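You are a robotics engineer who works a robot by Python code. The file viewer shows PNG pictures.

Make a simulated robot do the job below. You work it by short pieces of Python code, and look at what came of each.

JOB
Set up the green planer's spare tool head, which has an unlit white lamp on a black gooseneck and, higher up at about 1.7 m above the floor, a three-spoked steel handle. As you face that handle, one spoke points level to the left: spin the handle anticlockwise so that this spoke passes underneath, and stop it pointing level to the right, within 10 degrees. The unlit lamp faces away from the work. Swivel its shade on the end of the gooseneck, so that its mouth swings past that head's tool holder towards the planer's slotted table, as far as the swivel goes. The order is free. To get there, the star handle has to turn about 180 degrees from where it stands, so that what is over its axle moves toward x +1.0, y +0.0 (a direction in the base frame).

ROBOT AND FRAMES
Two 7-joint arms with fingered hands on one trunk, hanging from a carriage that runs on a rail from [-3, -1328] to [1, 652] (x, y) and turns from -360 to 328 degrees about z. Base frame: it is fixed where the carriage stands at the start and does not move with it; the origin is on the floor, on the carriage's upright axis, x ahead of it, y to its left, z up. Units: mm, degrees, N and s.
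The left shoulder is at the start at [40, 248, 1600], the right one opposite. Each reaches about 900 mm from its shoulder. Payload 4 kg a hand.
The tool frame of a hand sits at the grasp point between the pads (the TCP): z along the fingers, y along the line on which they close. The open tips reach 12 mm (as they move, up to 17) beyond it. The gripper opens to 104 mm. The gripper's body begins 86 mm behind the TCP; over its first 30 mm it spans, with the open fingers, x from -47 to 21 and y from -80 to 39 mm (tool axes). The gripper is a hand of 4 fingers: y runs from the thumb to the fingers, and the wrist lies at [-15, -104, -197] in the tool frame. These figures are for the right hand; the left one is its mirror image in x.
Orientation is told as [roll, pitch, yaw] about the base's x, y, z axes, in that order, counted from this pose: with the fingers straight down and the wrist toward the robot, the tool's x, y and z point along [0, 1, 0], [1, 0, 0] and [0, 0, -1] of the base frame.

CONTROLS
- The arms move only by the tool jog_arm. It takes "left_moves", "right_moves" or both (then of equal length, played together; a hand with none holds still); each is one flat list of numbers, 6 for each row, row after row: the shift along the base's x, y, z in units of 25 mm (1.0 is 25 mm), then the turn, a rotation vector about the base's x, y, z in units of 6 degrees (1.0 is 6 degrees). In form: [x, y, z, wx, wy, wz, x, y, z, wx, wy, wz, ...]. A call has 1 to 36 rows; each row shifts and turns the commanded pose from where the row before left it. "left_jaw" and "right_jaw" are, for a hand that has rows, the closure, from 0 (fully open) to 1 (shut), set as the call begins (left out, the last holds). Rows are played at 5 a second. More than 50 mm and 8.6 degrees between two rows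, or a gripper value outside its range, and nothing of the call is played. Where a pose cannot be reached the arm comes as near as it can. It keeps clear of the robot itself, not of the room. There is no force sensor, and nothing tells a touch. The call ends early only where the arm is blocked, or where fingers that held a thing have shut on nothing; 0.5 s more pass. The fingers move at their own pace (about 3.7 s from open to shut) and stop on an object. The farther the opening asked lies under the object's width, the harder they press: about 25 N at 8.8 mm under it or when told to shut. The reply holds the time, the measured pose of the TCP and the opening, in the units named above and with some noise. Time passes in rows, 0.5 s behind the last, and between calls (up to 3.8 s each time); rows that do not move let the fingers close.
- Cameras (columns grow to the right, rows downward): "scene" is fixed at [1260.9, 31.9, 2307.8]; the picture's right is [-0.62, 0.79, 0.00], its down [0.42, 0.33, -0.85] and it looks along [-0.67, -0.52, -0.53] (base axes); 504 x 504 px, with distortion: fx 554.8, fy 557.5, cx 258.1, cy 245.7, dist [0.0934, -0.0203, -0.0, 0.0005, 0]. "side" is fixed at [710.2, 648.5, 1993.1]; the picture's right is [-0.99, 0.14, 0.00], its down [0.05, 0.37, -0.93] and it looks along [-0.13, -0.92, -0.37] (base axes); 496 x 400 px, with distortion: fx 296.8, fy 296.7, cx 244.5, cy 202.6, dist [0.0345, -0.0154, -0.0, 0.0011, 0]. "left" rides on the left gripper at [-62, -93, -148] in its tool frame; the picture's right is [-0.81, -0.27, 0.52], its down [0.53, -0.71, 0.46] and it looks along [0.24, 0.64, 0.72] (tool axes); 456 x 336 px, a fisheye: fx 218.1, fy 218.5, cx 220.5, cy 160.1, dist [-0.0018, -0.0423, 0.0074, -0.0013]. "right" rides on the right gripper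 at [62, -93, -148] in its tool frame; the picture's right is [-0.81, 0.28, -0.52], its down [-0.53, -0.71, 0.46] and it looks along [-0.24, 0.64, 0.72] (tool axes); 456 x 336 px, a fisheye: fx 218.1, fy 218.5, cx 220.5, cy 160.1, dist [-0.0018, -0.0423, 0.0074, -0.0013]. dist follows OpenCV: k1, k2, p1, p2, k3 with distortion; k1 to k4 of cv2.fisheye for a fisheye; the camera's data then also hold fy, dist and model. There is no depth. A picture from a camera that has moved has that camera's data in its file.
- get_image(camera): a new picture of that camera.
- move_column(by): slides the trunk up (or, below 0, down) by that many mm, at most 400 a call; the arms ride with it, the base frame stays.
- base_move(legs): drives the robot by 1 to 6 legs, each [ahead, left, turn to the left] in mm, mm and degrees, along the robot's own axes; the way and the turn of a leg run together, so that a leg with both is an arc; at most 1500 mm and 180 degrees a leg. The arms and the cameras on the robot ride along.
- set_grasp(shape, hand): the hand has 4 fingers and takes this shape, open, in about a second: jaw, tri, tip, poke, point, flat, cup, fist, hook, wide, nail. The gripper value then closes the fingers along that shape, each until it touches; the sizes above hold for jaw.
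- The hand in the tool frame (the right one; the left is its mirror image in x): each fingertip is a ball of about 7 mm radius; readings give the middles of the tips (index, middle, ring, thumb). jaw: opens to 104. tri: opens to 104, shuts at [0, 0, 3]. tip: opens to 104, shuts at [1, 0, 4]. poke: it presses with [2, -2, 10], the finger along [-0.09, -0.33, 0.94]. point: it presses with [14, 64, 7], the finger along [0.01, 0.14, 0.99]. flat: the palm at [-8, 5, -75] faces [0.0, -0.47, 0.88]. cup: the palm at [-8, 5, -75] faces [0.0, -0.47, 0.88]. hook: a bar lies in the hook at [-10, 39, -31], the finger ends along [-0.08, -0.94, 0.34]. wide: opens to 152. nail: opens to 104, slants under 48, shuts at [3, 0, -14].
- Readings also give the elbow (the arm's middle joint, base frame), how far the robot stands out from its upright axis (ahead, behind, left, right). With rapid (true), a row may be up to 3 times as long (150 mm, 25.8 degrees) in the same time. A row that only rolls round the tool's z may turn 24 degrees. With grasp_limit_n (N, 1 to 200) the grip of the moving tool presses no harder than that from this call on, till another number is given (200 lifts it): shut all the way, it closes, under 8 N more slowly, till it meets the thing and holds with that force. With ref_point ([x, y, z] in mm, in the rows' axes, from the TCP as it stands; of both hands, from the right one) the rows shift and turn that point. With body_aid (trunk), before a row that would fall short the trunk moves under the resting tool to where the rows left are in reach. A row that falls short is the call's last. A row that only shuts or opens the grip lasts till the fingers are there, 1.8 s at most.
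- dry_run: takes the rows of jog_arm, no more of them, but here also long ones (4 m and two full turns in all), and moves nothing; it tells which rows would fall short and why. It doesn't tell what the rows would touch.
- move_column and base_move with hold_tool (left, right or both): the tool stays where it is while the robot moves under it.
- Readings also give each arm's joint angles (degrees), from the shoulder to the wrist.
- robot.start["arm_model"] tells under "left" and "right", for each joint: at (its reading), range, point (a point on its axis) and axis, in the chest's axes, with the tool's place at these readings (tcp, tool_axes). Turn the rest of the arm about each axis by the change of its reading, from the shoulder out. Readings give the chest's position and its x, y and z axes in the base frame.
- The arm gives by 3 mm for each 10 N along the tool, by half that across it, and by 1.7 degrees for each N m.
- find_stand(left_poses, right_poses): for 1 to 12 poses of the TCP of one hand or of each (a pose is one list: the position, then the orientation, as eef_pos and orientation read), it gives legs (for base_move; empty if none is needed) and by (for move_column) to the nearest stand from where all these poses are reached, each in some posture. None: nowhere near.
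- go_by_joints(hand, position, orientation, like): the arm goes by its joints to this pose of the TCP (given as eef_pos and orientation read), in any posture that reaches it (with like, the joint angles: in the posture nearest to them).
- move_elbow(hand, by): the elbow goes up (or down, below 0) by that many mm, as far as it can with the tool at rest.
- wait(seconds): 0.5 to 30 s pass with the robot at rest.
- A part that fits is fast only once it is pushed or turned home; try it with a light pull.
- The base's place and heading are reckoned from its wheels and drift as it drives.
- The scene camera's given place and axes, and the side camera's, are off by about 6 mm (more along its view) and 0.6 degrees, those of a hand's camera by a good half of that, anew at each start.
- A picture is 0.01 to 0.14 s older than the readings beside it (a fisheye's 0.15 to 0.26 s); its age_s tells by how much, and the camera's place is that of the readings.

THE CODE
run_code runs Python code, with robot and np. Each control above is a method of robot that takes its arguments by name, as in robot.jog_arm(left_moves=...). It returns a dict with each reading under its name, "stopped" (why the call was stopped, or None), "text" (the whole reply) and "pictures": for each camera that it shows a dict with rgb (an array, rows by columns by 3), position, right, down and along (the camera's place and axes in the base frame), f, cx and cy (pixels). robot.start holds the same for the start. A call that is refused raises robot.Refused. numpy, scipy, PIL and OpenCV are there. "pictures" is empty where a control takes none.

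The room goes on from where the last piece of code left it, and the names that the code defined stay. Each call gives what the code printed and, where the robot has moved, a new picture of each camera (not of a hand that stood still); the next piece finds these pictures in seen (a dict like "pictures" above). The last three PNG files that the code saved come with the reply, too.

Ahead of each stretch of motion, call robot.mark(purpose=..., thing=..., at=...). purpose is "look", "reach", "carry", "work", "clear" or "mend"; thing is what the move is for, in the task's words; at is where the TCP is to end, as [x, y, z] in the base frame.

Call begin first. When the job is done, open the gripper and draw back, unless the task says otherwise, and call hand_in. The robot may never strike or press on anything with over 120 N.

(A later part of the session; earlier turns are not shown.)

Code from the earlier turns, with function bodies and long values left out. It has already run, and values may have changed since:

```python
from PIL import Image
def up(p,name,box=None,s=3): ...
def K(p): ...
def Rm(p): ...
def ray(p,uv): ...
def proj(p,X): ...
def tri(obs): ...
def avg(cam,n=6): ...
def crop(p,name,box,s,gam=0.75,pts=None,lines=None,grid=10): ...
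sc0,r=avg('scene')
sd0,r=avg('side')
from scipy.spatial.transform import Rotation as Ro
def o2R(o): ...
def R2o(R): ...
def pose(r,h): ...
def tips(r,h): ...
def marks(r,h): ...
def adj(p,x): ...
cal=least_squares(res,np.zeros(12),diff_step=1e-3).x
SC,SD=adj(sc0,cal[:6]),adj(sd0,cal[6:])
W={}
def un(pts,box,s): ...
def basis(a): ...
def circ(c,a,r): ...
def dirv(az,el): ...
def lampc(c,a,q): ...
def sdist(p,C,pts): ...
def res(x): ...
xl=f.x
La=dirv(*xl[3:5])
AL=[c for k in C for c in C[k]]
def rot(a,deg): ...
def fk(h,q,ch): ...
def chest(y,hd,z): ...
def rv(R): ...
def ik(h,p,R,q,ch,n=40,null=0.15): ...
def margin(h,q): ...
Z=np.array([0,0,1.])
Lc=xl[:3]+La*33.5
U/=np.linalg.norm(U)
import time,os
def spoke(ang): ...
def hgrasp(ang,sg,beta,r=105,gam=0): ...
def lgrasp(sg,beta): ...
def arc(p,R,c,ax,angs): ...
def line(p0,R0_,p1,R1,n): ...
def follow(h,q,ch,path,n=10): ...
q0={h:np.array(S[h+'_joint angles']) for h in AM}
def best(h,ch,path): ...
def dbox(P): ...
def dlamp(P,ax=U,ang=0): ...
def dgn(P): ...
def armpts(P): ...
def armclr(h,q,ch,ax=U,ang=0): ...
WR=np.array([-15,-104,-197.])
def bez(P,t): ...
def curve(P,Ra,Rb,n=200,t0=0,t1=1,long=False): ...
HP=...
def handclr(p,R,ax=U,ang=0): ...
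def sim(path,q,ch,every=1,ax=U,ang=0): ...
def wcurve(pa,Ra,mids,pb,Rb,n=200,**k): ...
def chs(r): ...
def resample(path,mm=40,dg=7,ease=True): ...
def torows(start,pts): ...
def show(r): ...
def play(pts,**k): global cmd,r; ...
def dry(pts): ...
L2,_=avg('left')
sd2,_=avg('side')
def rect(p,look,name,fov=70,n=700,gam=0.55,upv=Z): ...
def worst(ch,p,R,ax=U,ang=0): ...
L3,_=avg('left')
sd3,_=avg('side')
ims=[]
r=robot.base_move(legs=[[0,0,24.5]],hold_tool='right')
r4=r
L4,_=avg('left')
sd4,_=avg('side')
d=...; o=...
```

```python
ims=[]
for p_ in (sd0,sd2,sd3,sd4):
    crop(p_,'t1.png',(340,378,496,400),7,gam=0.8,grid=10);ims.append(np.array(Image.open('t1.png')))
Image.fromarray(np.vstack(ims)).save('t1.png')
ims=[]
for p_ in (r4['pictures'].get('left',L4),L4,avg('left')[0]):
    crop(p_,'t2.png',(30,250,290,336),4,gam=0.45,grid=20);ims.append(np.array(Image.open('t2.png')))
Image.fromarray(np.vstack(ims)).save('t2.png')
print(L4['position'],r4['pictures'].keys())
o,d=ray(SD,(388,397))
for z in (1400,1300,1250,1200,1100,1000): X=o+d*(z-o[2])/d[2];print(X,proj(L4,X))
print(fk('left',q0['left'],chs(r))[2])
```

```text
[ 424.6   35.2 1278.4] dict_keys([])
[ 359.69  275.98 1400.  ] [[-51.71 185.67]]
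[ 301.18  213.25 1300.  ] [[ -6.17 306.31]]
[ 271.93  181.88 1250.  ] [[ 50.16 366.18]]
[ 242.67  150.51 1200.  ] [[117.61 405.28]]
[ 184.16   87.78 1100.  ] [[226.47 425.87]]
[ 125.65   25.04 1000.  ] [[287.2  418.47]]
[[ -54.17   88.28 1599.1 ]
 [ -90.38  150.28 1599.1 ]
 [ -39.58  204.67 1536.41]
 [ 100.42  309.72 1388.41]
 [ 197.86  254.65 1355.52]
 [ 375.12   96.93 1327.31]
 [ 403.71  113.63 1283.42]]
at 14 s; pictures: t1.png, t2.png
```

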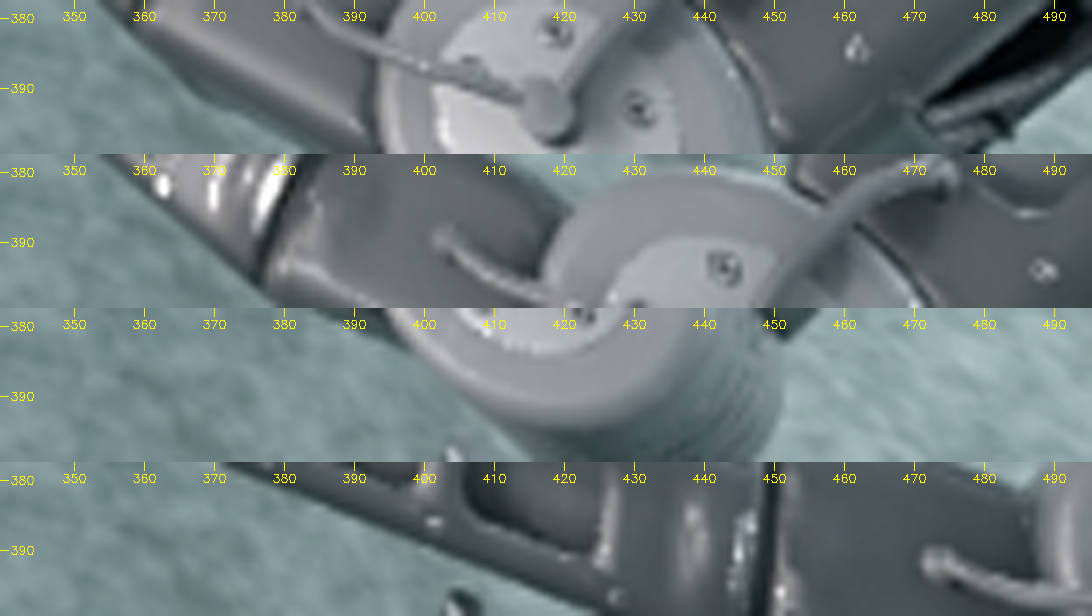

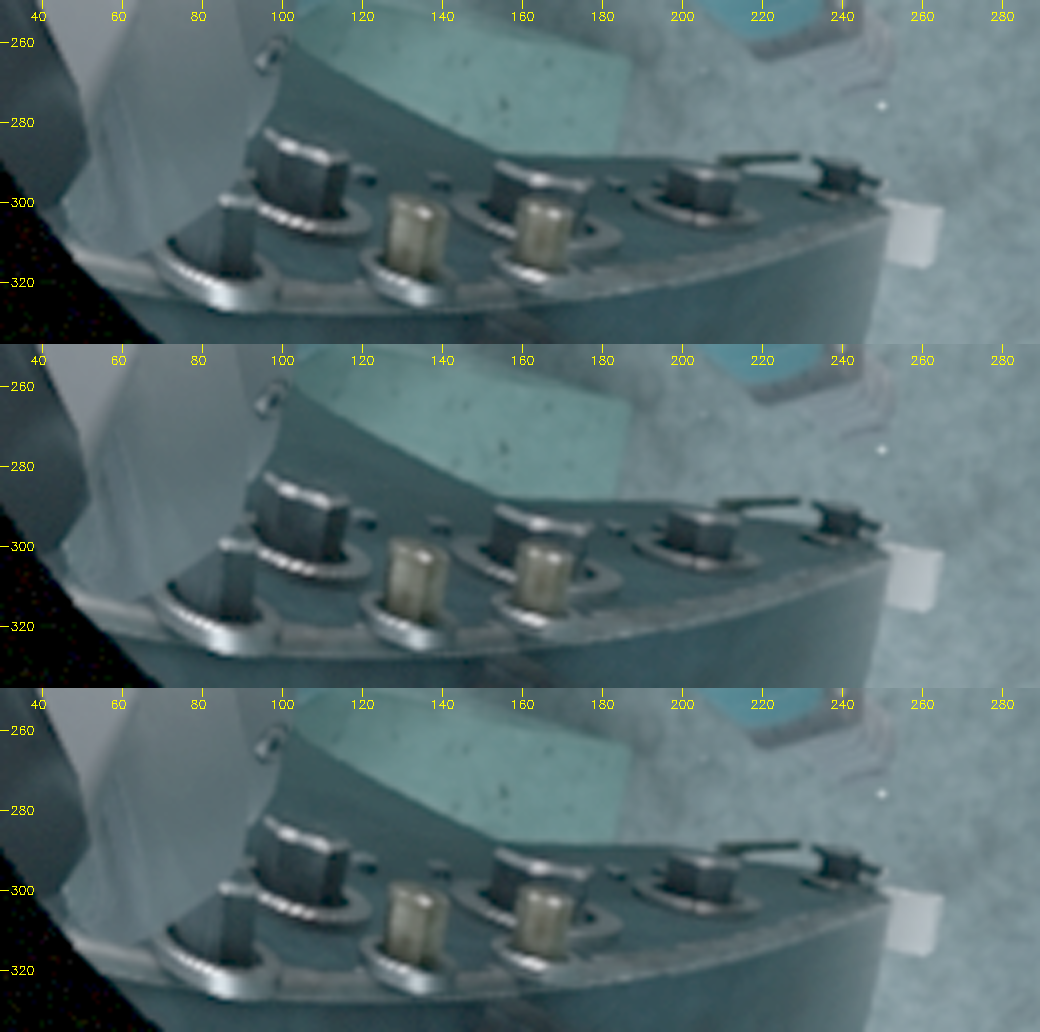

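```python
ims=[]
for p_ in (sd3,sd4):
    crop(p_,'t1.png',(392,388,420,400),24,gam=0.8,grid=10);ims.append(np.array(Image.open('t1.png')))
Image.fromarray(np.vstack(ims)).save('t1.png')
o,d=ray(SD,(405,398));Xs=np.array([o+d*(z-o[2])/d[2] for z in range(0,1400,100)]);print(np.c_[Xs,proj(SC,Xs),proj(L4,Xs)])
crop(sc0,'a.png',(380,330,504,504),5,gam=0.6,grid=20,pts=proj(SC,Xs))
for uv in [(70,322),(110,326),(170,324),(210,316),(250,303),(153,288),(215,290),(104,260),(264,302),(263,316)]:
    o,d=ray(L4,uv);print(uv,d,'az',np.degrees(np.arctan2(d[1],d[0])).round(1),'dep',np.degrees(np.arcsin(-d[2])).round(1),(o-d*o[2]/d[2]).round())
```

```text
[[-569.3  -580.99    0.    384.23  450.2   378.74  380.76]
 [-505.28 -519.32  100.    392.64  452.15  376.09  382.6 ]
 [-441.26 -457.66  200.    401.92  454.32  372.93  384.73]
 [-377.25 -395.99  300.    412.23  456.73  369.11  387.23]
 [-313.23 -334.32  400.    423.75  459.43  364.41  390.19]
 [-249.21 -272.66  500.    436.69  462.48  358.47  393.73]
 [-185.19 -210.99  600.    451.36  465.94  350.78  398.03]
 [-121.17 -149.33  700.    468.11  469.92  340.45  403.32]
 [ -57.15  -87.66  800.    487.43  474.54  325.95  409.85]
 [   6.87  -26.    900.    509.98  479.94  304.47  417.76]
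 [  70.88   35.67 1000.    536.63  486.37  270.41  426.38]
 [ 134.9    97.34 1100.    568.63  494.12  212.81  430.99]
 [ 198.92  159.   1200.    607.79  503.66  117.06  411.31]
 [ 262.94  220.67 1300.    656.78  515.63    5.09  328.23]]
(70, 322) [-0.46  0.82 -0.34] az 119.1 dep 19.6 [-1319.  3172.     0.]
(110, 326) [-0.42  0.76 -0.5 ] az 118.8 dep 30.0 [-641. 1972.    0.]
(170, 324) [-0.34  0.62 -0.71] az 118.7 dep 45.1 [-188. 1153.    0.]
(210, 316) [-0.27  0.5  -0.82] az 117.9 dep 55.2 [  8. 821.   0.]
(250, 303) [-0.18  0.37 -0.91] az 115.7 dep 65.5 [172. 560.  -0.]
(153, 288) [-0.19  0.72 -0.67] az 105.1 dep 41.9 [  53. 1408.    0.]
(215, 290) [-0.14  0.52 -0.84] az 105.5 dep 57.4 [206. 823.   0.]
(104, 260) [-0.13  0.86 -0.49] az 98.7 dep 29.1 [  76. 2309.    0.]
(264, 302) [-0.17  0.32 -0.93] az 117.8 dep 68.9 [194. 473.   0.]
(263, 316) [-0.23  0.31 -0.92] az 127.2 dep 67.3 [101. 461.   0.]
at 14 s; pictures: t1.png, a.png
```

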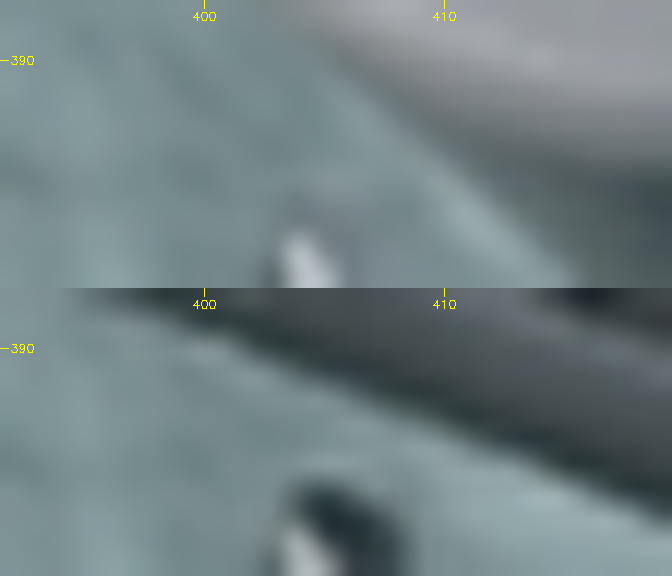

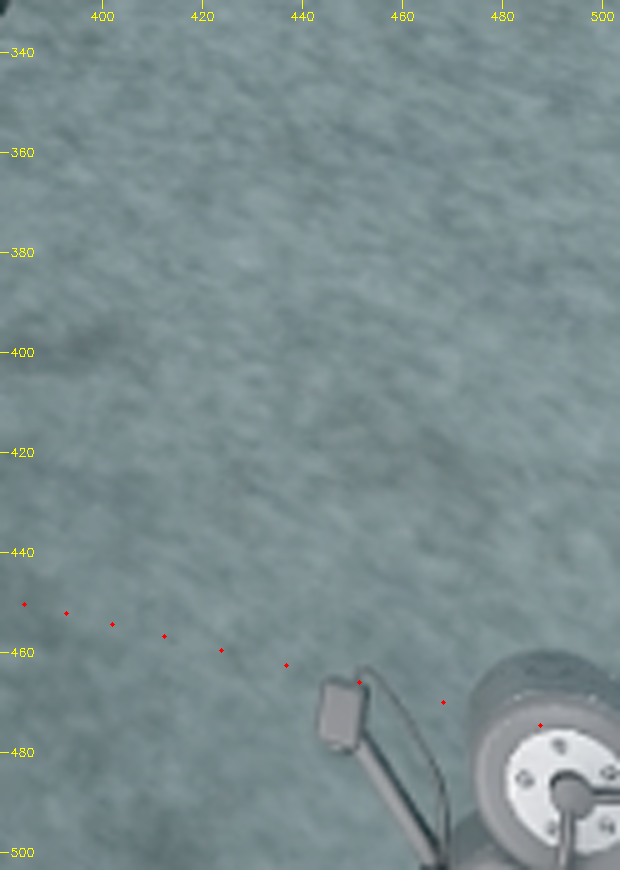

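```python
ch=chs(r);PV=W['sleeve_bot']
def lgrasp(sg,beta,gam=0):
    z=U;x=sg*La;y=np.cross(z,x); return Lc.copy(),np.c_[x,y,z]@rot([1,0,0],beta)@rot([0,1,0],gam)
def maxturn(ch,g,ax,q):
    last=-1;cl=999
    for a in range(0,200,10):
        P=arc(*g,PV,ax,[a])[0];q,e,_=ik('right',*P,q,ch,10)
        c=min(armclr('right',q,ch,ax,a),dbox(P[0]+HP@P[1].T).min()-12)
        if e>3 or margin('right',q)<4 or c<12: break
        last=a;cl=min(cl,c)
    return last,round(cl)
t=time.time()
for sg in (1,-1):
  for beta in (-45,-30,-15,0,15,30,45,60):
    for gam in (-15,0,15):
        g=lgrasp(sg,beta,gam);bs_=None
        for seed in ([30,30,0,70,-90,-60,-90],[30,30,0,70,90,60,90],[30,30,0,70,-90,-60,90],[30,30,0,70,60,60,-90]):
            q,e,_=ik('right',*g,seed,ch,30)
            if e>2: continue
            o=(maxturn(ch,g,U,q),maxturn(ch,g,Z,q),q.round())
            if bs_ is None or o[0][0]+o[1][0]>bs_[0][0]+bs_[1][0]: bs_=o
        if bs_ and bs_[0][0]+bs_[1][0]>150: print(sg,beta,gam,bs_)
print(time.time()-t)
```

```text
1 -45 -15 ((120, 20), (70, 64), array([  10.,    4.,   17.,  104.,  -64.,  -89., -108.]))
1 -45 0 ((140, 18), (90, 80), array([  22.,   -1.,   24.,   93.,  -75.,  -92., -101.]))
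1 -45 15 ((150, 21), (100, 79), array([ 34.,  -4.,  34.,  82., -85., -95., -92.]))
1 -30 -15 ((130, 45), (100, 13), array([   9.,    5.,   15.,   95.,  -79.,  -86., -101.]))
1 -30 0 ((140, 60), (110, 17), array([ 21.,   1.,  22.,  84., -87., -91., -92.]))
1 -30 15 ((160, 48), (110, 58), array([ 32.,  -1.,  31.,  73., -96., -96., -81.]))
1 -15 -15 ((120, 64), (90, 49), array([ 10.,   7.,  15.,  84., -92., -87., -94.]))
1 -15 0 ((140, 80), (100, 57), array([ 21.,   4.,  21.,  73., -99., -93., -83.]))
1 -15 15 ((160, 79), (120, 30), array([  32.,    3.,   30.,   61., -105.,  -99.,  -70.]))
1 0 -15 ((110, 64), (100, 16), array([  11.,   10.,   13.,   73., -104.,  -91.,  -88.]))
1 0 0 ((130, 69), (110, 26), array([  23.,    8.,   19.,   60., -109.,  -98.,  -74.]))
1 0 15 ((160, 67), (120, 38), array([  35.,    9.,   27.,   46., -112., -106.,  -60.]))
1 15 -15 ((90, 52), (100, 21), array([  14.,   15.,   11.,   60., -112.,  -97.,  -82.]))
1 15 0 ((120, 44), (120, 15), array([  27.,   15.,   15.,   43., -115., -107.,  -67.]))
-1 45 0 ((120, 68), (120, 20), array([ 25.,  -1.,  42.,  57.,  25., 101., -65.]))
-1 45 15 ((80, 50), (100, 34), array([ 12.,   1.,  30.,  70.,  33.,  91., -63.]))
-1 60 -15 ((160, 81), (130, 16), array([ 36.,  -6.,  51.,  57.,  29., 102., -74.]))
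-1 60 0 ((140, 68), (110, 38), array([ 21.,  -4.,  34.,  71.,  42.,  93., -74.]))
-1 60 15 ((110, 50), (100, 30), array([  9.,  -1.,  25.,  81.,  49.,  85., -70.]))
5.56274938583374
at 14 s; pictures: none, as the robot has not moved
```

```python
cmd=pose(r,'right')
def lampgrip(beta,gam,t=41,deep=4):
    _,R=lgrasp(1,beta,gam);z0=lgrasp(1,beta,0)[1][:,2]
    return xl[:3]+La*t+z0*deep,R
pl,Rl=lampgrip(-18,14);prel=pl-75*Rl[:,2];print(pl,prel,prel+Rl@WR,Rl,np.degrees(rv(Rl@cmd[1].T)))
path=wcurve(*cmd,[[620,-150,1230]],prel,Rl);pts=resample(path);print(len(pts))
q=sim(pts,r['right_joint angles'],ch,2)
ap=line(prel,Rl,pl,Rl,3);q=sim(ap,q,ch)
for ax in (U,Z):
    A=arc(pl,Rl,PV,ax,np.arange(20,181,20));Q,E,PP=follow('right',q,ch,A);print(np.c_[Q,PP[:,3],PP[:,5]].round())
    dry(pts+ap+A)
```

```text
[ 639.45 -398.77 1351.24] [ 659.45 -339.6  1309.72] [ 702.67 -121.97 1284.81] [[-0.94  0.22 -0.27]
 [ 0.08 -0.61 -0.79]
 [-0.34 -0.76  0.55]] [-101.04   98.06    8.15]
22
0 [ 650. -182. 1112.] [-10.  16.   2. 101. -22. -48.  43.] mg 39 arm 99 hand 135 elb [ 187. -368. 1287.] wr [ 490. -189. 1268.]
2 [ 648. -200. 1083.] [ -5.  22.  -4.  96. -16. -59.  38.] mg 45 arm 91 hand 145 elb [ 224. -378. 1296.] wr [ 515. -181. 1262.]
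4 [ 643. -223. 1065.] [  0.  25.  -8.  90. -12. -68.  31.] mg 47 arm 79 hand 152 elb [ 255. -378. 1304.] wr [ 539. -174. 1257.]
6 [ 635. -247. 1059.] [  6.  27. -12.  85.  -9. -77.  24.] mg 38 arm 70 hand 158 elb [ 282. -373. 1312.] wr [ 563. -167. 1255.]
8 [ 627. -272. 1065.] [ 11.  28. -16.  79.  -7. -86.  17.] mg 29 arm 60 hand 161 elb [ 305. -364. 1320.] wr [ 585. -160. 1253.]
10 [ 621. -295. 1082.] [ 15.  29. -19.  74.  -7. -95.   9.] mg 20 arm 55 hand 156 elb [ 325. -353. 1328.] wr [ 606. -153. 1254.]
12 [ 617. -316. 1110.] [  20.   28.  -21.   68.  -10. -103.   -1.] mg 12 arm 48 hand 118 elb [ 342. -340. 1336.] wr [ 627. -147. 1256.]
14 [ 618. -331. 1148.] [  24.   27.  -20.   63.  -17. -110.  -13.] mg 5 arm 51 hand 79 elb [ 354. -322. 1341.] wr [ 646. -140. 1260.]
16 [ 624. -342. 1193.] [  27.   21.  -13.   58.  -34. -115.  -29.] mg 0 arm 64 hand 50 elb [ 358. -293. 1341.] wr [ 665. -134. 1266.]
18 [ 636. -345. 1243.] [  30.   12.    3.   53.  -63. -112.  -47.] mg 3 arm 90 hand 28 elb [ 356. -246. 1341.] wr [ 682. -128. 1273.]
20 [ 654. -342. 1296.] [  36.    6.   17.   47.  -89. -108.  -60.] mg 7 arm 112 hand 36 elb [ 364. -208. 1355.] wr [ 699. -123. 1282.]
21 [ 659. -340. 1310.] [  37.    4.   21.   46.  -96. -106.  -62.] mg 9 arm 117 hand 39 elb [ 367. -199. 1360.] wr [ 703. -122. 1285.]
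err 3.0677088647962557e-09
0 [ 653. -359. 1324.] [  34.    3.   25.   54. -100. -103.  -67.] mg 12 arm 110 hand 22 elb [ 351. -200. 1347.] wr [ 696. -141. 1299.]
1 [ 646. -379. 1337.] [  32.    2.   27.   61. -102. -100.  -71.] mg 15 arm 97 hand 10 elb [ 340. -202. 1338.] wr [ 689. -161. 1313.]
2 [ 639. -399. 1351.] [  30.    2.   29.   67. -102.  -98.  -74.] mg 17 arm 74 hand 6 elb [ 331. -207. 1331.] wr [ 683. -181. 1327.]
err 5.585555554005967e-10
[[  17.    3.   21.   82.  -95.  -87.  -68.  279. -238. 1298.  626. -179. 1321.]
 [   5.    8.   13.   92.  -89.  -79.  -57.  237. -295. 1283.  574. -194. 1304.]
 [  -6.   16.    8.   97.  -89.  -71.  -40.  207. -360. 1287.  533. -223. 1280.]
 [ -14.   26.    4.   97.  -94.  -68.  -18.  197. -423. 1309.  506. -263. 1249.]
 [ -18.   37.   -1.   93. -102.  -72.    6.  213. -473. 1343.  499. -309. 1217.]
 [ -17.   47.  -10.   83. -111.  -82.   28.  246. -497. 1373.  510. -356. 1187.]
 [  -8.   51.  -20.   70. -120.  -95.   47.  283. -491. 1385.  540. -397. 1163.]
 [   6.   50.  -31.   50. -129. -110.   66.  323. -459. 1382.  585. -428. 1147.]
 [  30.   38.  -43.   10. -133. -115.   92.  386. -358. 1378.  630. -444. 1138.]]
right hand would fall short: row 34 (row 34: joint 5, 6 at its end (1 is at the shoulder); short by 1.0 mm and 9.0 degrees; the last pose is in reach with the trunk moved by -100.0 mm; with body_aid the robot looks for a place from which the rows are in reach)
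right fingertips at the last pose, as now bent (base frame): [[653.0, -355.0, 1371.0], [636.0, -358.0, 1372.0], [620.0, -359.0, 1369.0], [659.0, -429.0, 1351.0]]
[[  13.    1.   20.   88.  -91.  -85.  -81.  256. -243. 1290.  601. -181. 1327.]
 [  -4.    7.   14.  105.  -77.  -73.  -84.  191. -315. 1277.  524. -209. 1327.]
 [ -20.   16.   14.  117.  -64.  -60.  -82.  139. -400. 1297.  462. -262. 1327.]
 [ -35.   21.   22.  122.  -57.  -39.  -75.   94. -463. 1339.  422. -333. 1327.]
 [ -43.   19.   34.  120.  -59.   -8.  -66.   62. -478. 1360.  408. -413. 1327.]
 [ -36.   15.   47.  111.  -62.   30.  -63.   72. -450. 1336.  422. -494. 1327.]
 [ -30.   23.   52.   96.  -56.   58.  -67.  123. -470. 1338.  463. -564. 1327.]
 [ -25.   37.   47.   77.  -47.   80.  -73.  193. -506. 1368.  526. -616. 1327.]
 [ -15.   56.   25.   52.  -34.  101.  -85.  286. -526. 1428.  603. -644. 1327.]]
every row is in reach
right fingertips at the last pose, as now bent (base frame): [[645.0, -401.0, 1322.0], [629.0, -399.0, 1328.0], [613.0, -401.0, 1331.0], [655.0, -448.0, 1383.0]]
at 14 s; pictures: scene, side
```

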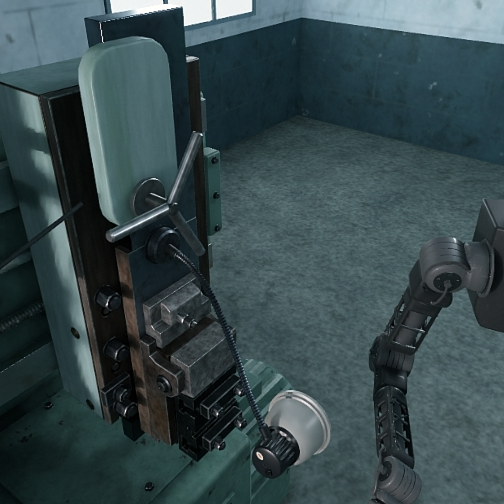

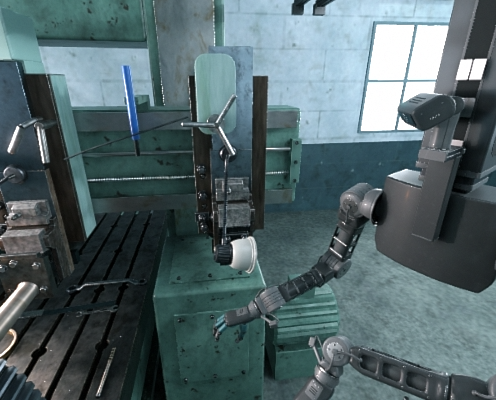

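```python
qn=np.array(r['right_joint angles']);qp,e,_=ik('right',prel,Rl,[37,4,21,46,-96,-106,-62],ch,10,0)
def jpath(qa,qb,A,B,ch,n=100,via=None):
    T=np.linspace(0,1,n+1);F=[fk('right',bez([qa,qb] if via is None else [qa]+via+[qb],t),ch)[:2] for t in T]
    return [(f[0]+(A[0]-F[0][0])*(1-t)+(B[0]-F[-1][0])*t,Ro.from_rotvec(rv(A[1]@F[0][1].T)*(1-t)+rv(B[1]@F[-1][1].T)*t).as_matrix()@Ro.from_matrix(f[1]).as_matrix()) for f,t in zip(F,T)]
jp=jpath(qn,qp,cmd,(prel,Rl),ch,200)
def blend(P1,P2,f): return [(a*(1-f)+b*f,Ro.from_rotvec(rv(B@A.T)*f).as_matrix()@A) for (a,A),(b,B) in zip(P1,P2)]
bp=blend(path,jp,0.7)
bp=[(bez([cmd[0],[690,-270,1190],prel],t),B) for t,(a,B) in zip(np.linspace(0,1,201),bp)]
pts=resample(bp,dg=7.5);print(len(pts));q=sim(pts,qn,ch,2);dry(pts+ap)
```

```text
21
0 [ 652. -182. 1125.] [-10.  16.   1. 103. -24. -49.  43.] mg 39 arm 101 hand 132 elb [ 186. -367. 1286.] wr [ 488. -185. 1277.]
2 [ 659. -199. 1138.] [ -4.  21.  -4. 102. -25. -64.  36.] mg 42 arm 100 hand 136 elb [ 224. -371. 1293.] wr [ 508. -162. 1299.]
4 [ 664. -216. 1153.] [  2.  22.  -8.  99. -26. -76.  27.] mg 39 arm 98 hand 148 elb [ 257. -360. 1299.] wr [ 532. -139. 1316.]
6 [ 668. -233. 1169.] [  9.  21.  -9.  93. -29. -86.  15.] mg 29 arm 98 hand 155 elb [ 282. -335. 1302.] wr [ 559. -117. 1326.]
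8 [ 671. -249. 1185.] [ 15.  17.  -7.  86. -36. -92.   2.] mg 23 arm 105 hand 132 elb [ 299. -301. 1305.] wr [ 588. -100. 1330.]
10 [ 672. -265. 1203.] [ 20.  11.  -3.  78. -47. -96. -11.] mg 19 arm 116 hand 109 elb [ 311. -262. 1311.] wr [ 617.  -88. 1329.]
12 [ 673. -281. 1222.] [ 26.   6.   4.  69. -60. -97. -23.] mg 18 arm 129 hand 87 elb [ 323. -227. 1321.] wr [ 645.  -83. 1323.]
14 [ 671. -296. 1243.] [ 31.   3.  10.  61. -72. -99. -34.] mg 16 arm 136 hand 70 elb [ 337. -203. 1336.] wr [ 669.  -84. 1313.]
16 [ 669. -312. 1265.] [  35.    2.   17.   53.  -83. -101.  -43.] mg 14 arm 136 hand 57 elb [ 352. -191. 1351.] wr [ 687.  -92. 1303.]
18 [ 664. -328. 1290.] [  38.    2.   22.   47.  -93. -103.  -53.] mg 12 arm 129 hand 47 elb [ 363. -189. 1360.] wr [ 699. -107. 1292.]
20 [ 659. -340. 1310.] [  38.    2.   25.   46. -101. -105.  -62.] mg 10 arm 122 hand 39 elb [ 365. -190. 1362.] wr [ 703. -122. 1285.]
err 3.133597646061139e-09
every row is in reach
right fingertips at the last pose, as now bent (base frame): [[642.0, -425.0, 1322.0], [658.0, -427.0, 1328.0], [674.0, -425.0, 1331.0], [631.0, -378.0, 1383.0]]
at 14 s; pictures: scene, side
```

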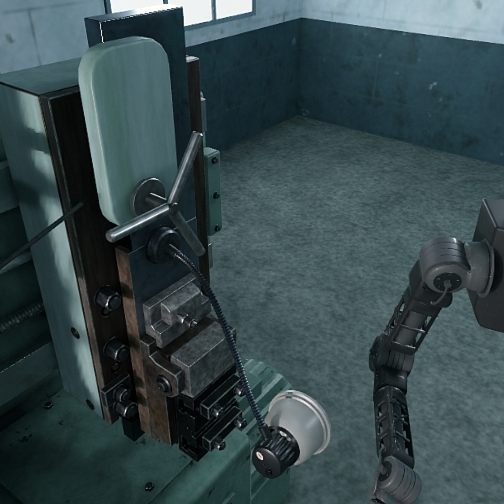

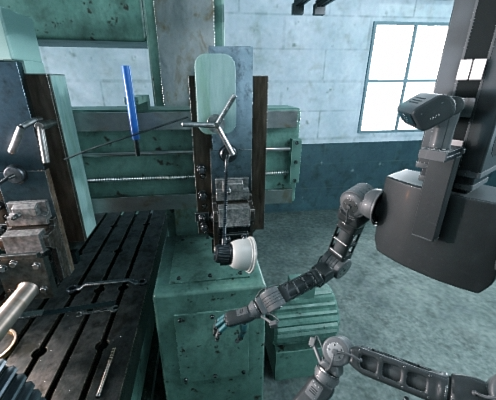

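```python
robot.mark(purpose="reach",thing="the unlit lamp's shade",at=[float(v) for v in pl.round()])
play(pts,right_jaw=0.0)
r5=r;sc5,_=avg('scene');sd5,_=avg('side');R5,_=avg('right')
def fx(p,c): return adj(p,cal[:6] if c=='sc' else cal[6:])
crop(sc5,'a.png',(230,370,380,504),6,pts=proj(SC,marks(r,'right')))
crop(sd5,'b.png',(180,220,280,330),9,pts=proj(SD,marks(r,'right')))
crop(R5,'c.png',(60,60,380,336),3,lines=[proj(R5,c) for c in AL],pts=proj(R5,tips(r,'right')),grid=20)
```

```text
t 19.0 stopped None q [35.6, 14.1, -1.0, 46.1, -73.1, -115.0, -61.4] elbow [377.3, -245.2, 1362.2] w 95.8 chest [0.1, -84.7, 1601.2] [-0.7, -79.8, 30.2]
tips [[6.5, 58.9, 3.0], [-10.5, 58.8, 4.3], [-27.6, 58.4, 0.0], [-0.4, -60.0, 2.1]]
pos [ 660.2 -341.8 1310. ] err [ 0.75 -2.2   0.28] rot err [ 0.24 -0.01  0.04]
at 22 s; pictures: scene, right, side, a.png, b.png, c.png
```

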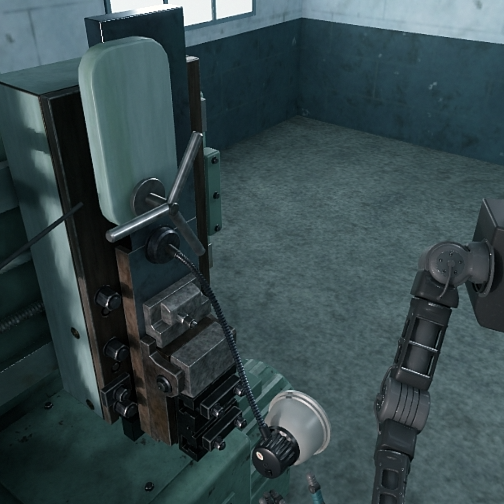

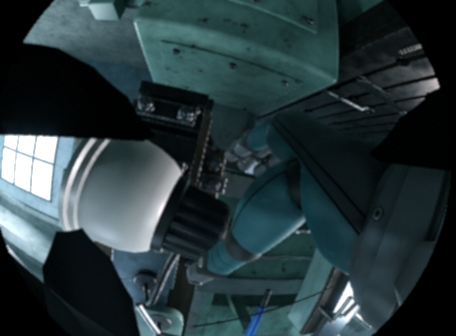

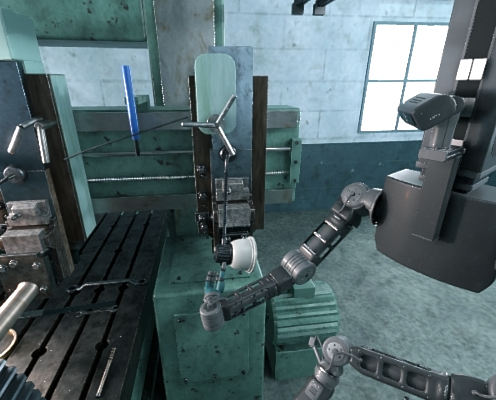

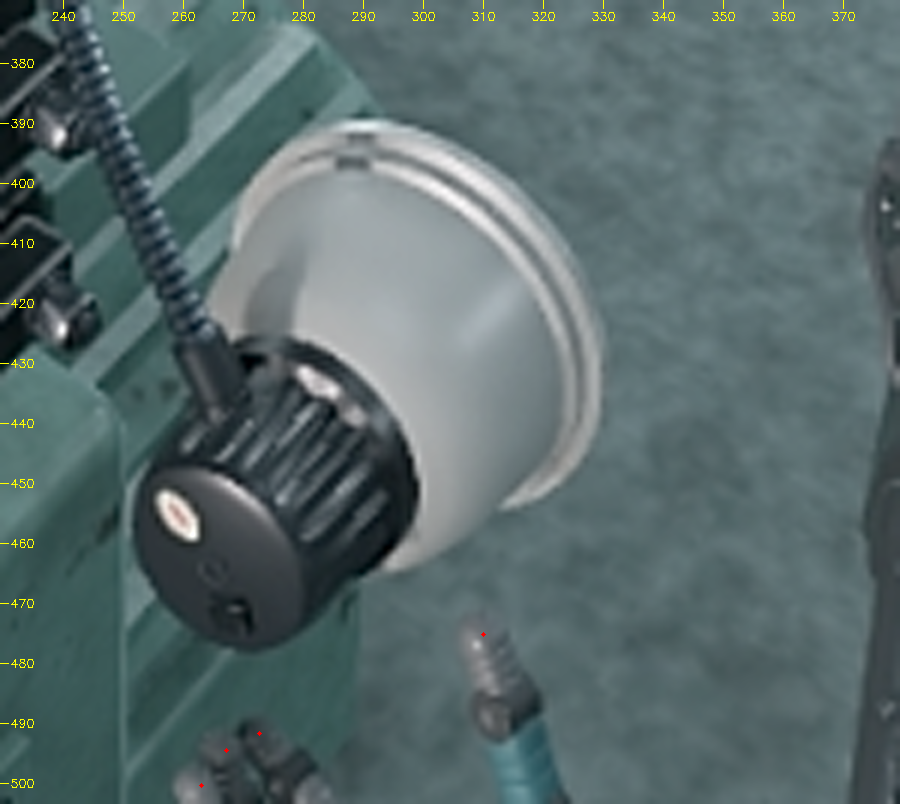

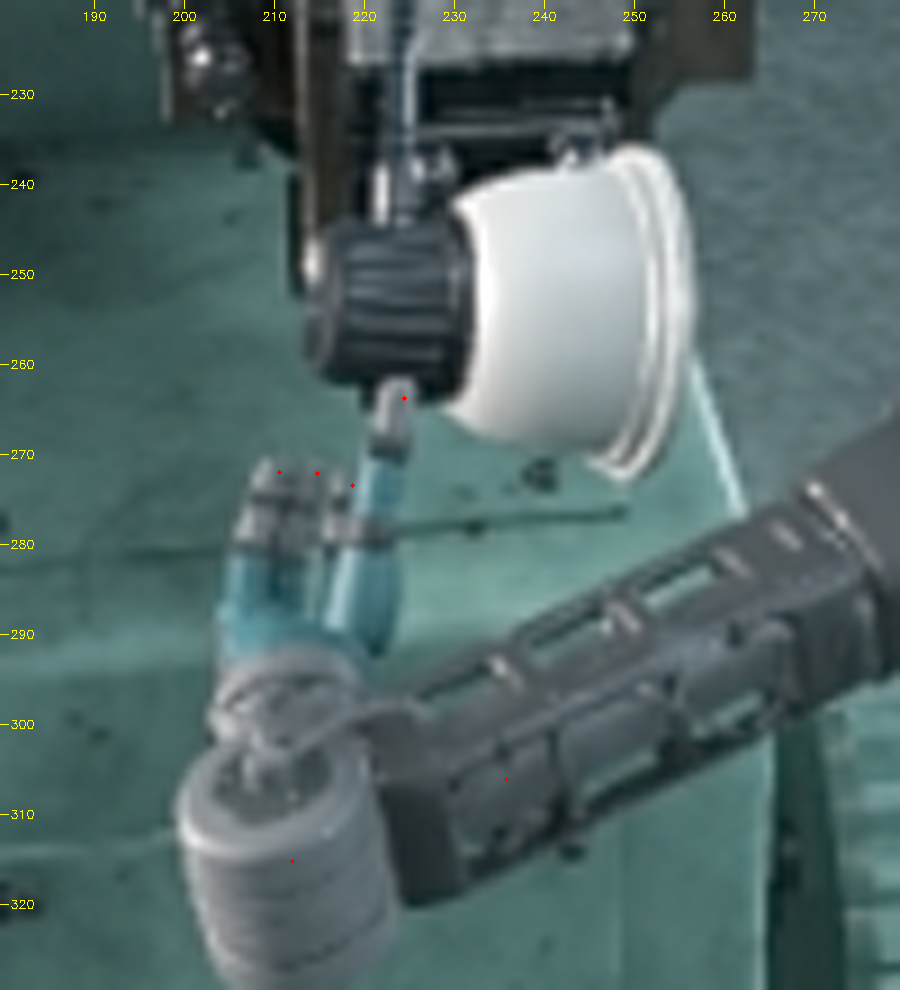

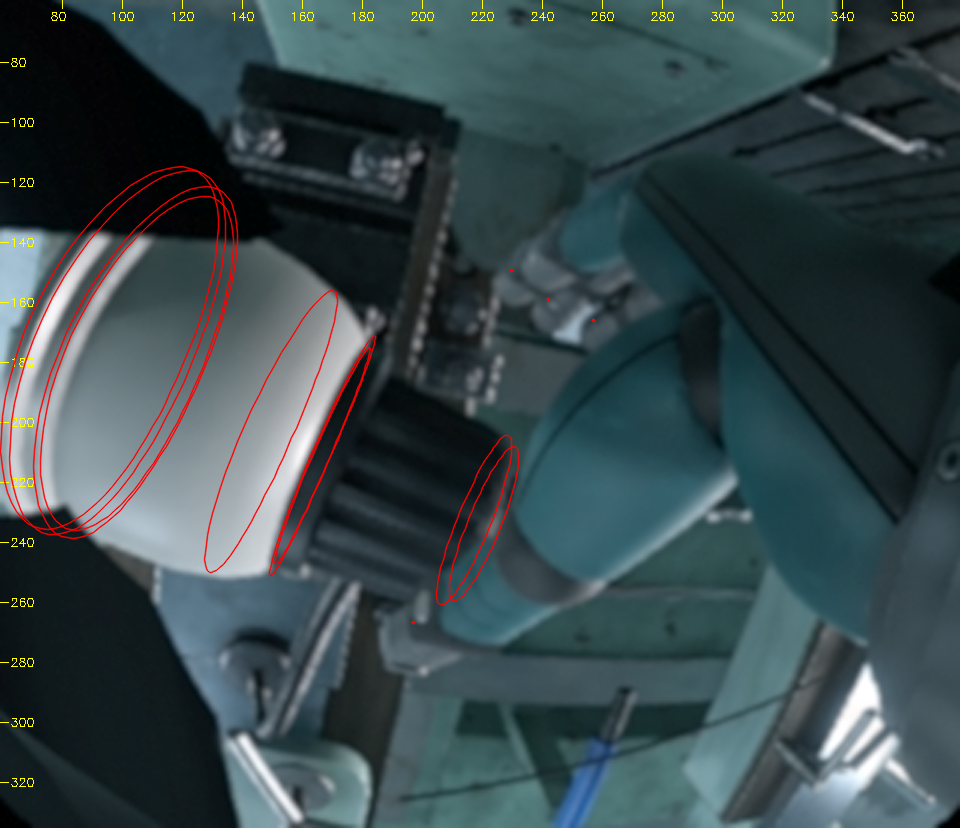

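```python
pl=pl+np.array([-2,1,0.])
ap=resample([cmd,(pl,Rl)],mm=20)
play(ap)
if not r['stopped']:
    play([cmd]*2,right_jaw=0.6,grasp_limit_n=25)
sc6,_=avg('scene',3);sd6,_=avg('side',3);R6,_=avg('right',3)
crop(sc6,'a.png',(230,370,380,504),6,pts=proj(SC,marks(r,'right')))
crop(sd6,'b.png',(180,220,280,330),9,pts=proj(SD,marks(r,'right')))
crop(R6,'c.png',(40,40,360,336),3,lines=[proj(R6,c) for c in AL],pts=proj(R6,tips(r,'right')),grid=20)
```

```text
t 25.4 stopped None q [25.2, 12.8, 12.3, 67.4, -84.4, -108.4, -74.8] elbow [335.4, -266.4, 1331.2] w 95.8 chest [0.0, -84.8, 1600.9] [-0.7, -79.8, 30.2]
tips [[6.5, 58.9, 3.0], [-10.5, 58.8, 4.3], [-27.6, 58.4, 0.0], [-0.4, -60.0, 2.1]]
pos [ 637.7 -400.9 1351. ] err [ 0.25 -3.13 -0.24] rot err [ 0.28 -0.13  0.19]
t 27.1 stopped None q [25.3, 12.9, 12.2, 67.2, -84.5, -108.6, -74.9] elbow [338.8, -265.3, 1327.6] w 69.3 chest [0.1, -85.0, 1600.9] [-0.7, -79.8, 30.2]
tips [[6.2, 45.0, 4.3], [-11.0, 42.4, 3.3], [-26.4, 38.9, 0.3], [0.2, -40.8, 2.3]]
pos [ 638.6 -401.6 1351.4] err [ 1.15 -3.83  0.16] rot err [ 0.08  0.13 -0.03]
at 27 s; pictures: scene, right, side, a.png, b.png, c.png
```

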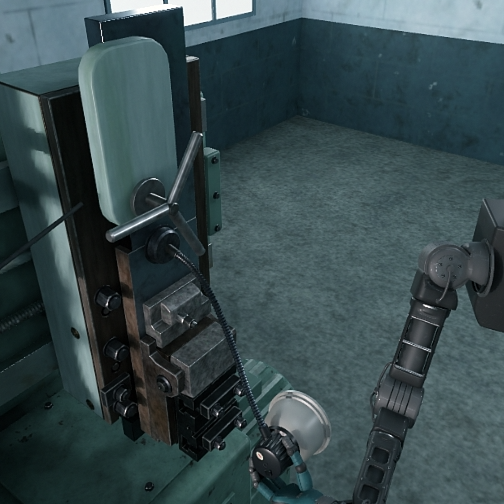

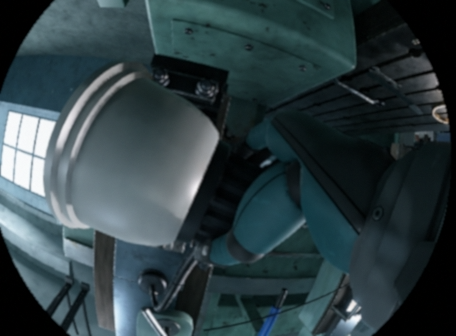

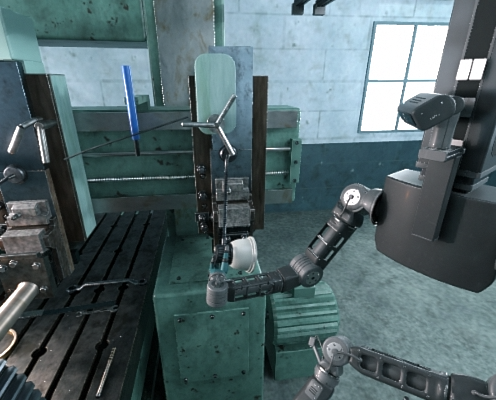

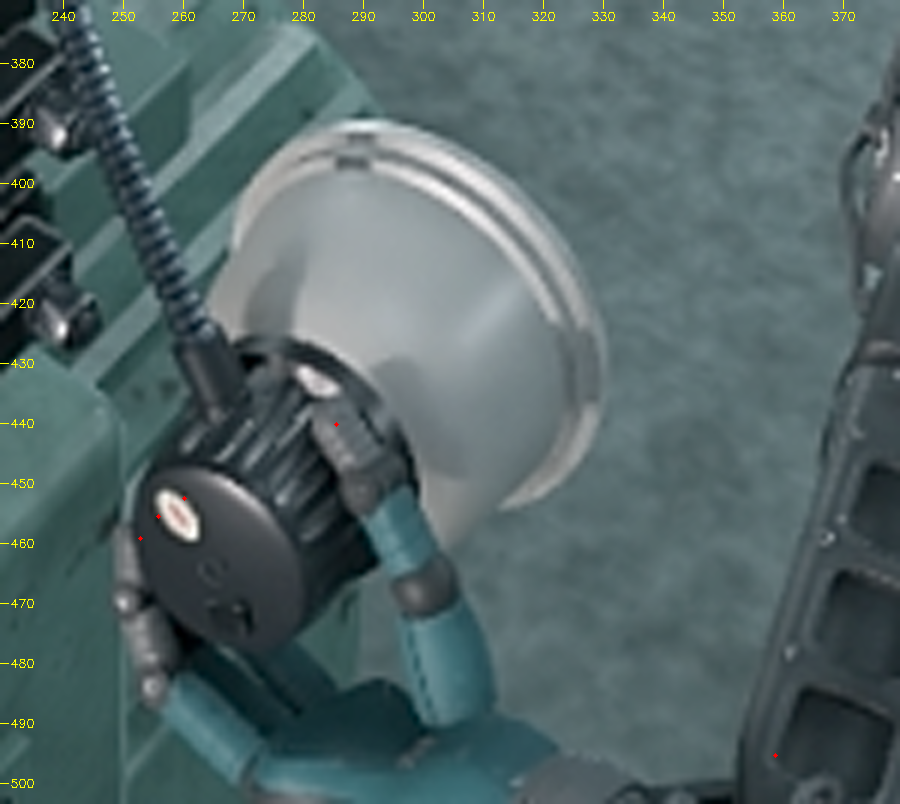

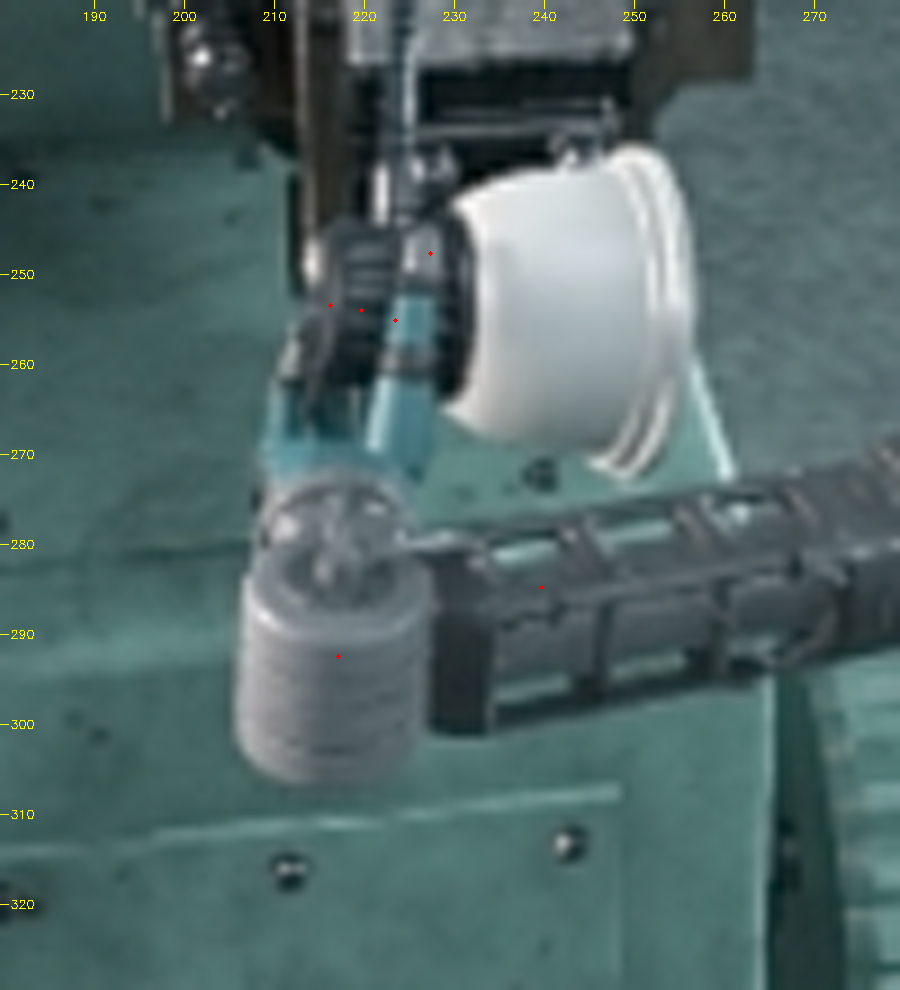

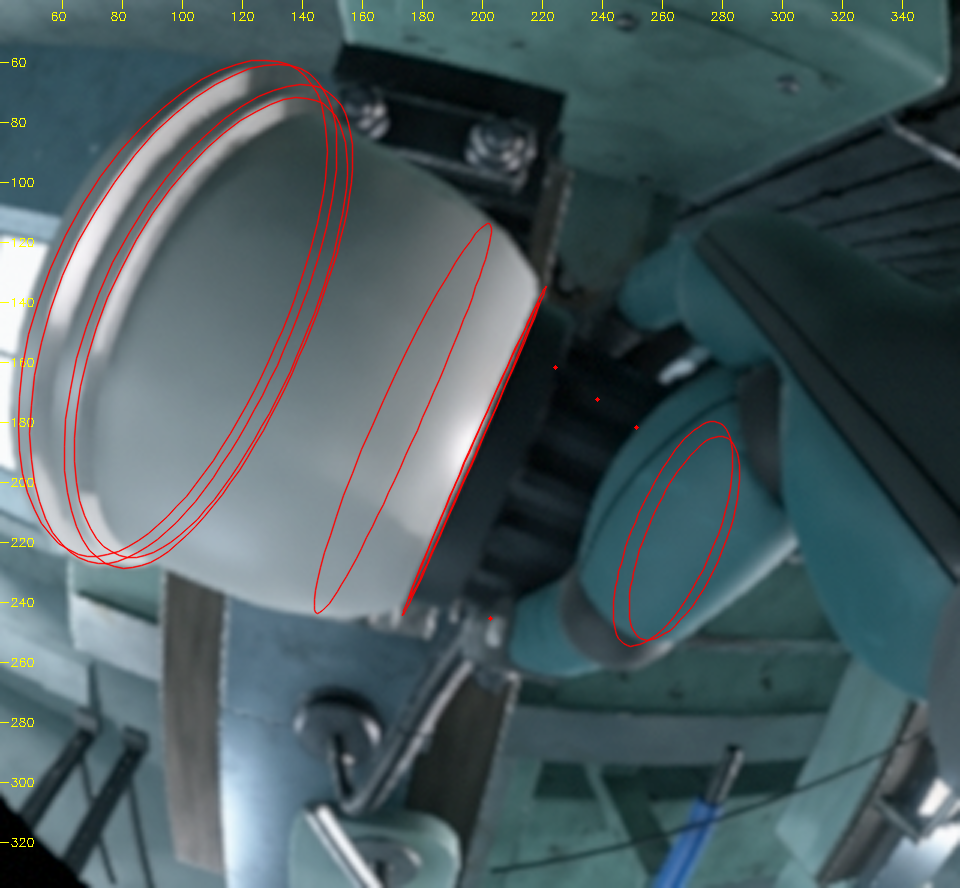

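```python
cmd=(cmd[0]+np.array([0.4,-2.8,0]),cmd[1]);g0=cmd;r6=r
PVr=Lc+np.array([-2,-1,0.])
robot.mark(purpose="work",thing="the unlit lamp's shade",at=[float(v) for v in arc(*g0,PVr,U,[130])[0][0].round()])
play(arc(*g0,PVr,U,[3,8,13,17,20]))
def lampview(hyp,n=3):
    global scN,sdN,RN
    scN,_=avg('scene',n);sdN,_=avg('side',n);RN,_=avg('right',n)
    for nm,p_,cam,box,s in (('a.png',scN,SC,(180,365,340,504),4),('b.png',sdN,SD,(180,215,270,300),7),('c.png',RN,RN,(10,20,330,300),2)):
        ims=[]
        for c,ax,a in hyp:
            crop(p_,nm,box,s,lines=[proj(cam,(AL[i]-c)@rot(ax,a).T+c) for i in (0,3,8)],grid=20);ims.append(np.array(Image.open(nm)))
        Image.fromarray(np.hstack(ims)).save(nm)
lampview([(Lc,U,20),(PV,Z,20)])
```

```text
t 28.4 stopped None q [14.6, 13.3, 8.9, 81.0, -82.6, -97.9, -67.5] elbow [296.2, -294.7, 1303.2] w 68.3 chest [0.1, -85.1, 1600.9] [-0.7, -79.8, 30.2]
tips [[6.5, 44.4, 3.5], [-10.7, 41.3, 4.4], [-28.2, 39.2, -0.2], [-1.1, -41.1, 2.9]]
pos [ 640.6 -402.3 1350.5] err [1.19 0.07 0.29] rot err [-0.38  0.44 -0.65]
at 28 s; pictures: scene, right, side, a.png, b.png, c.png
```

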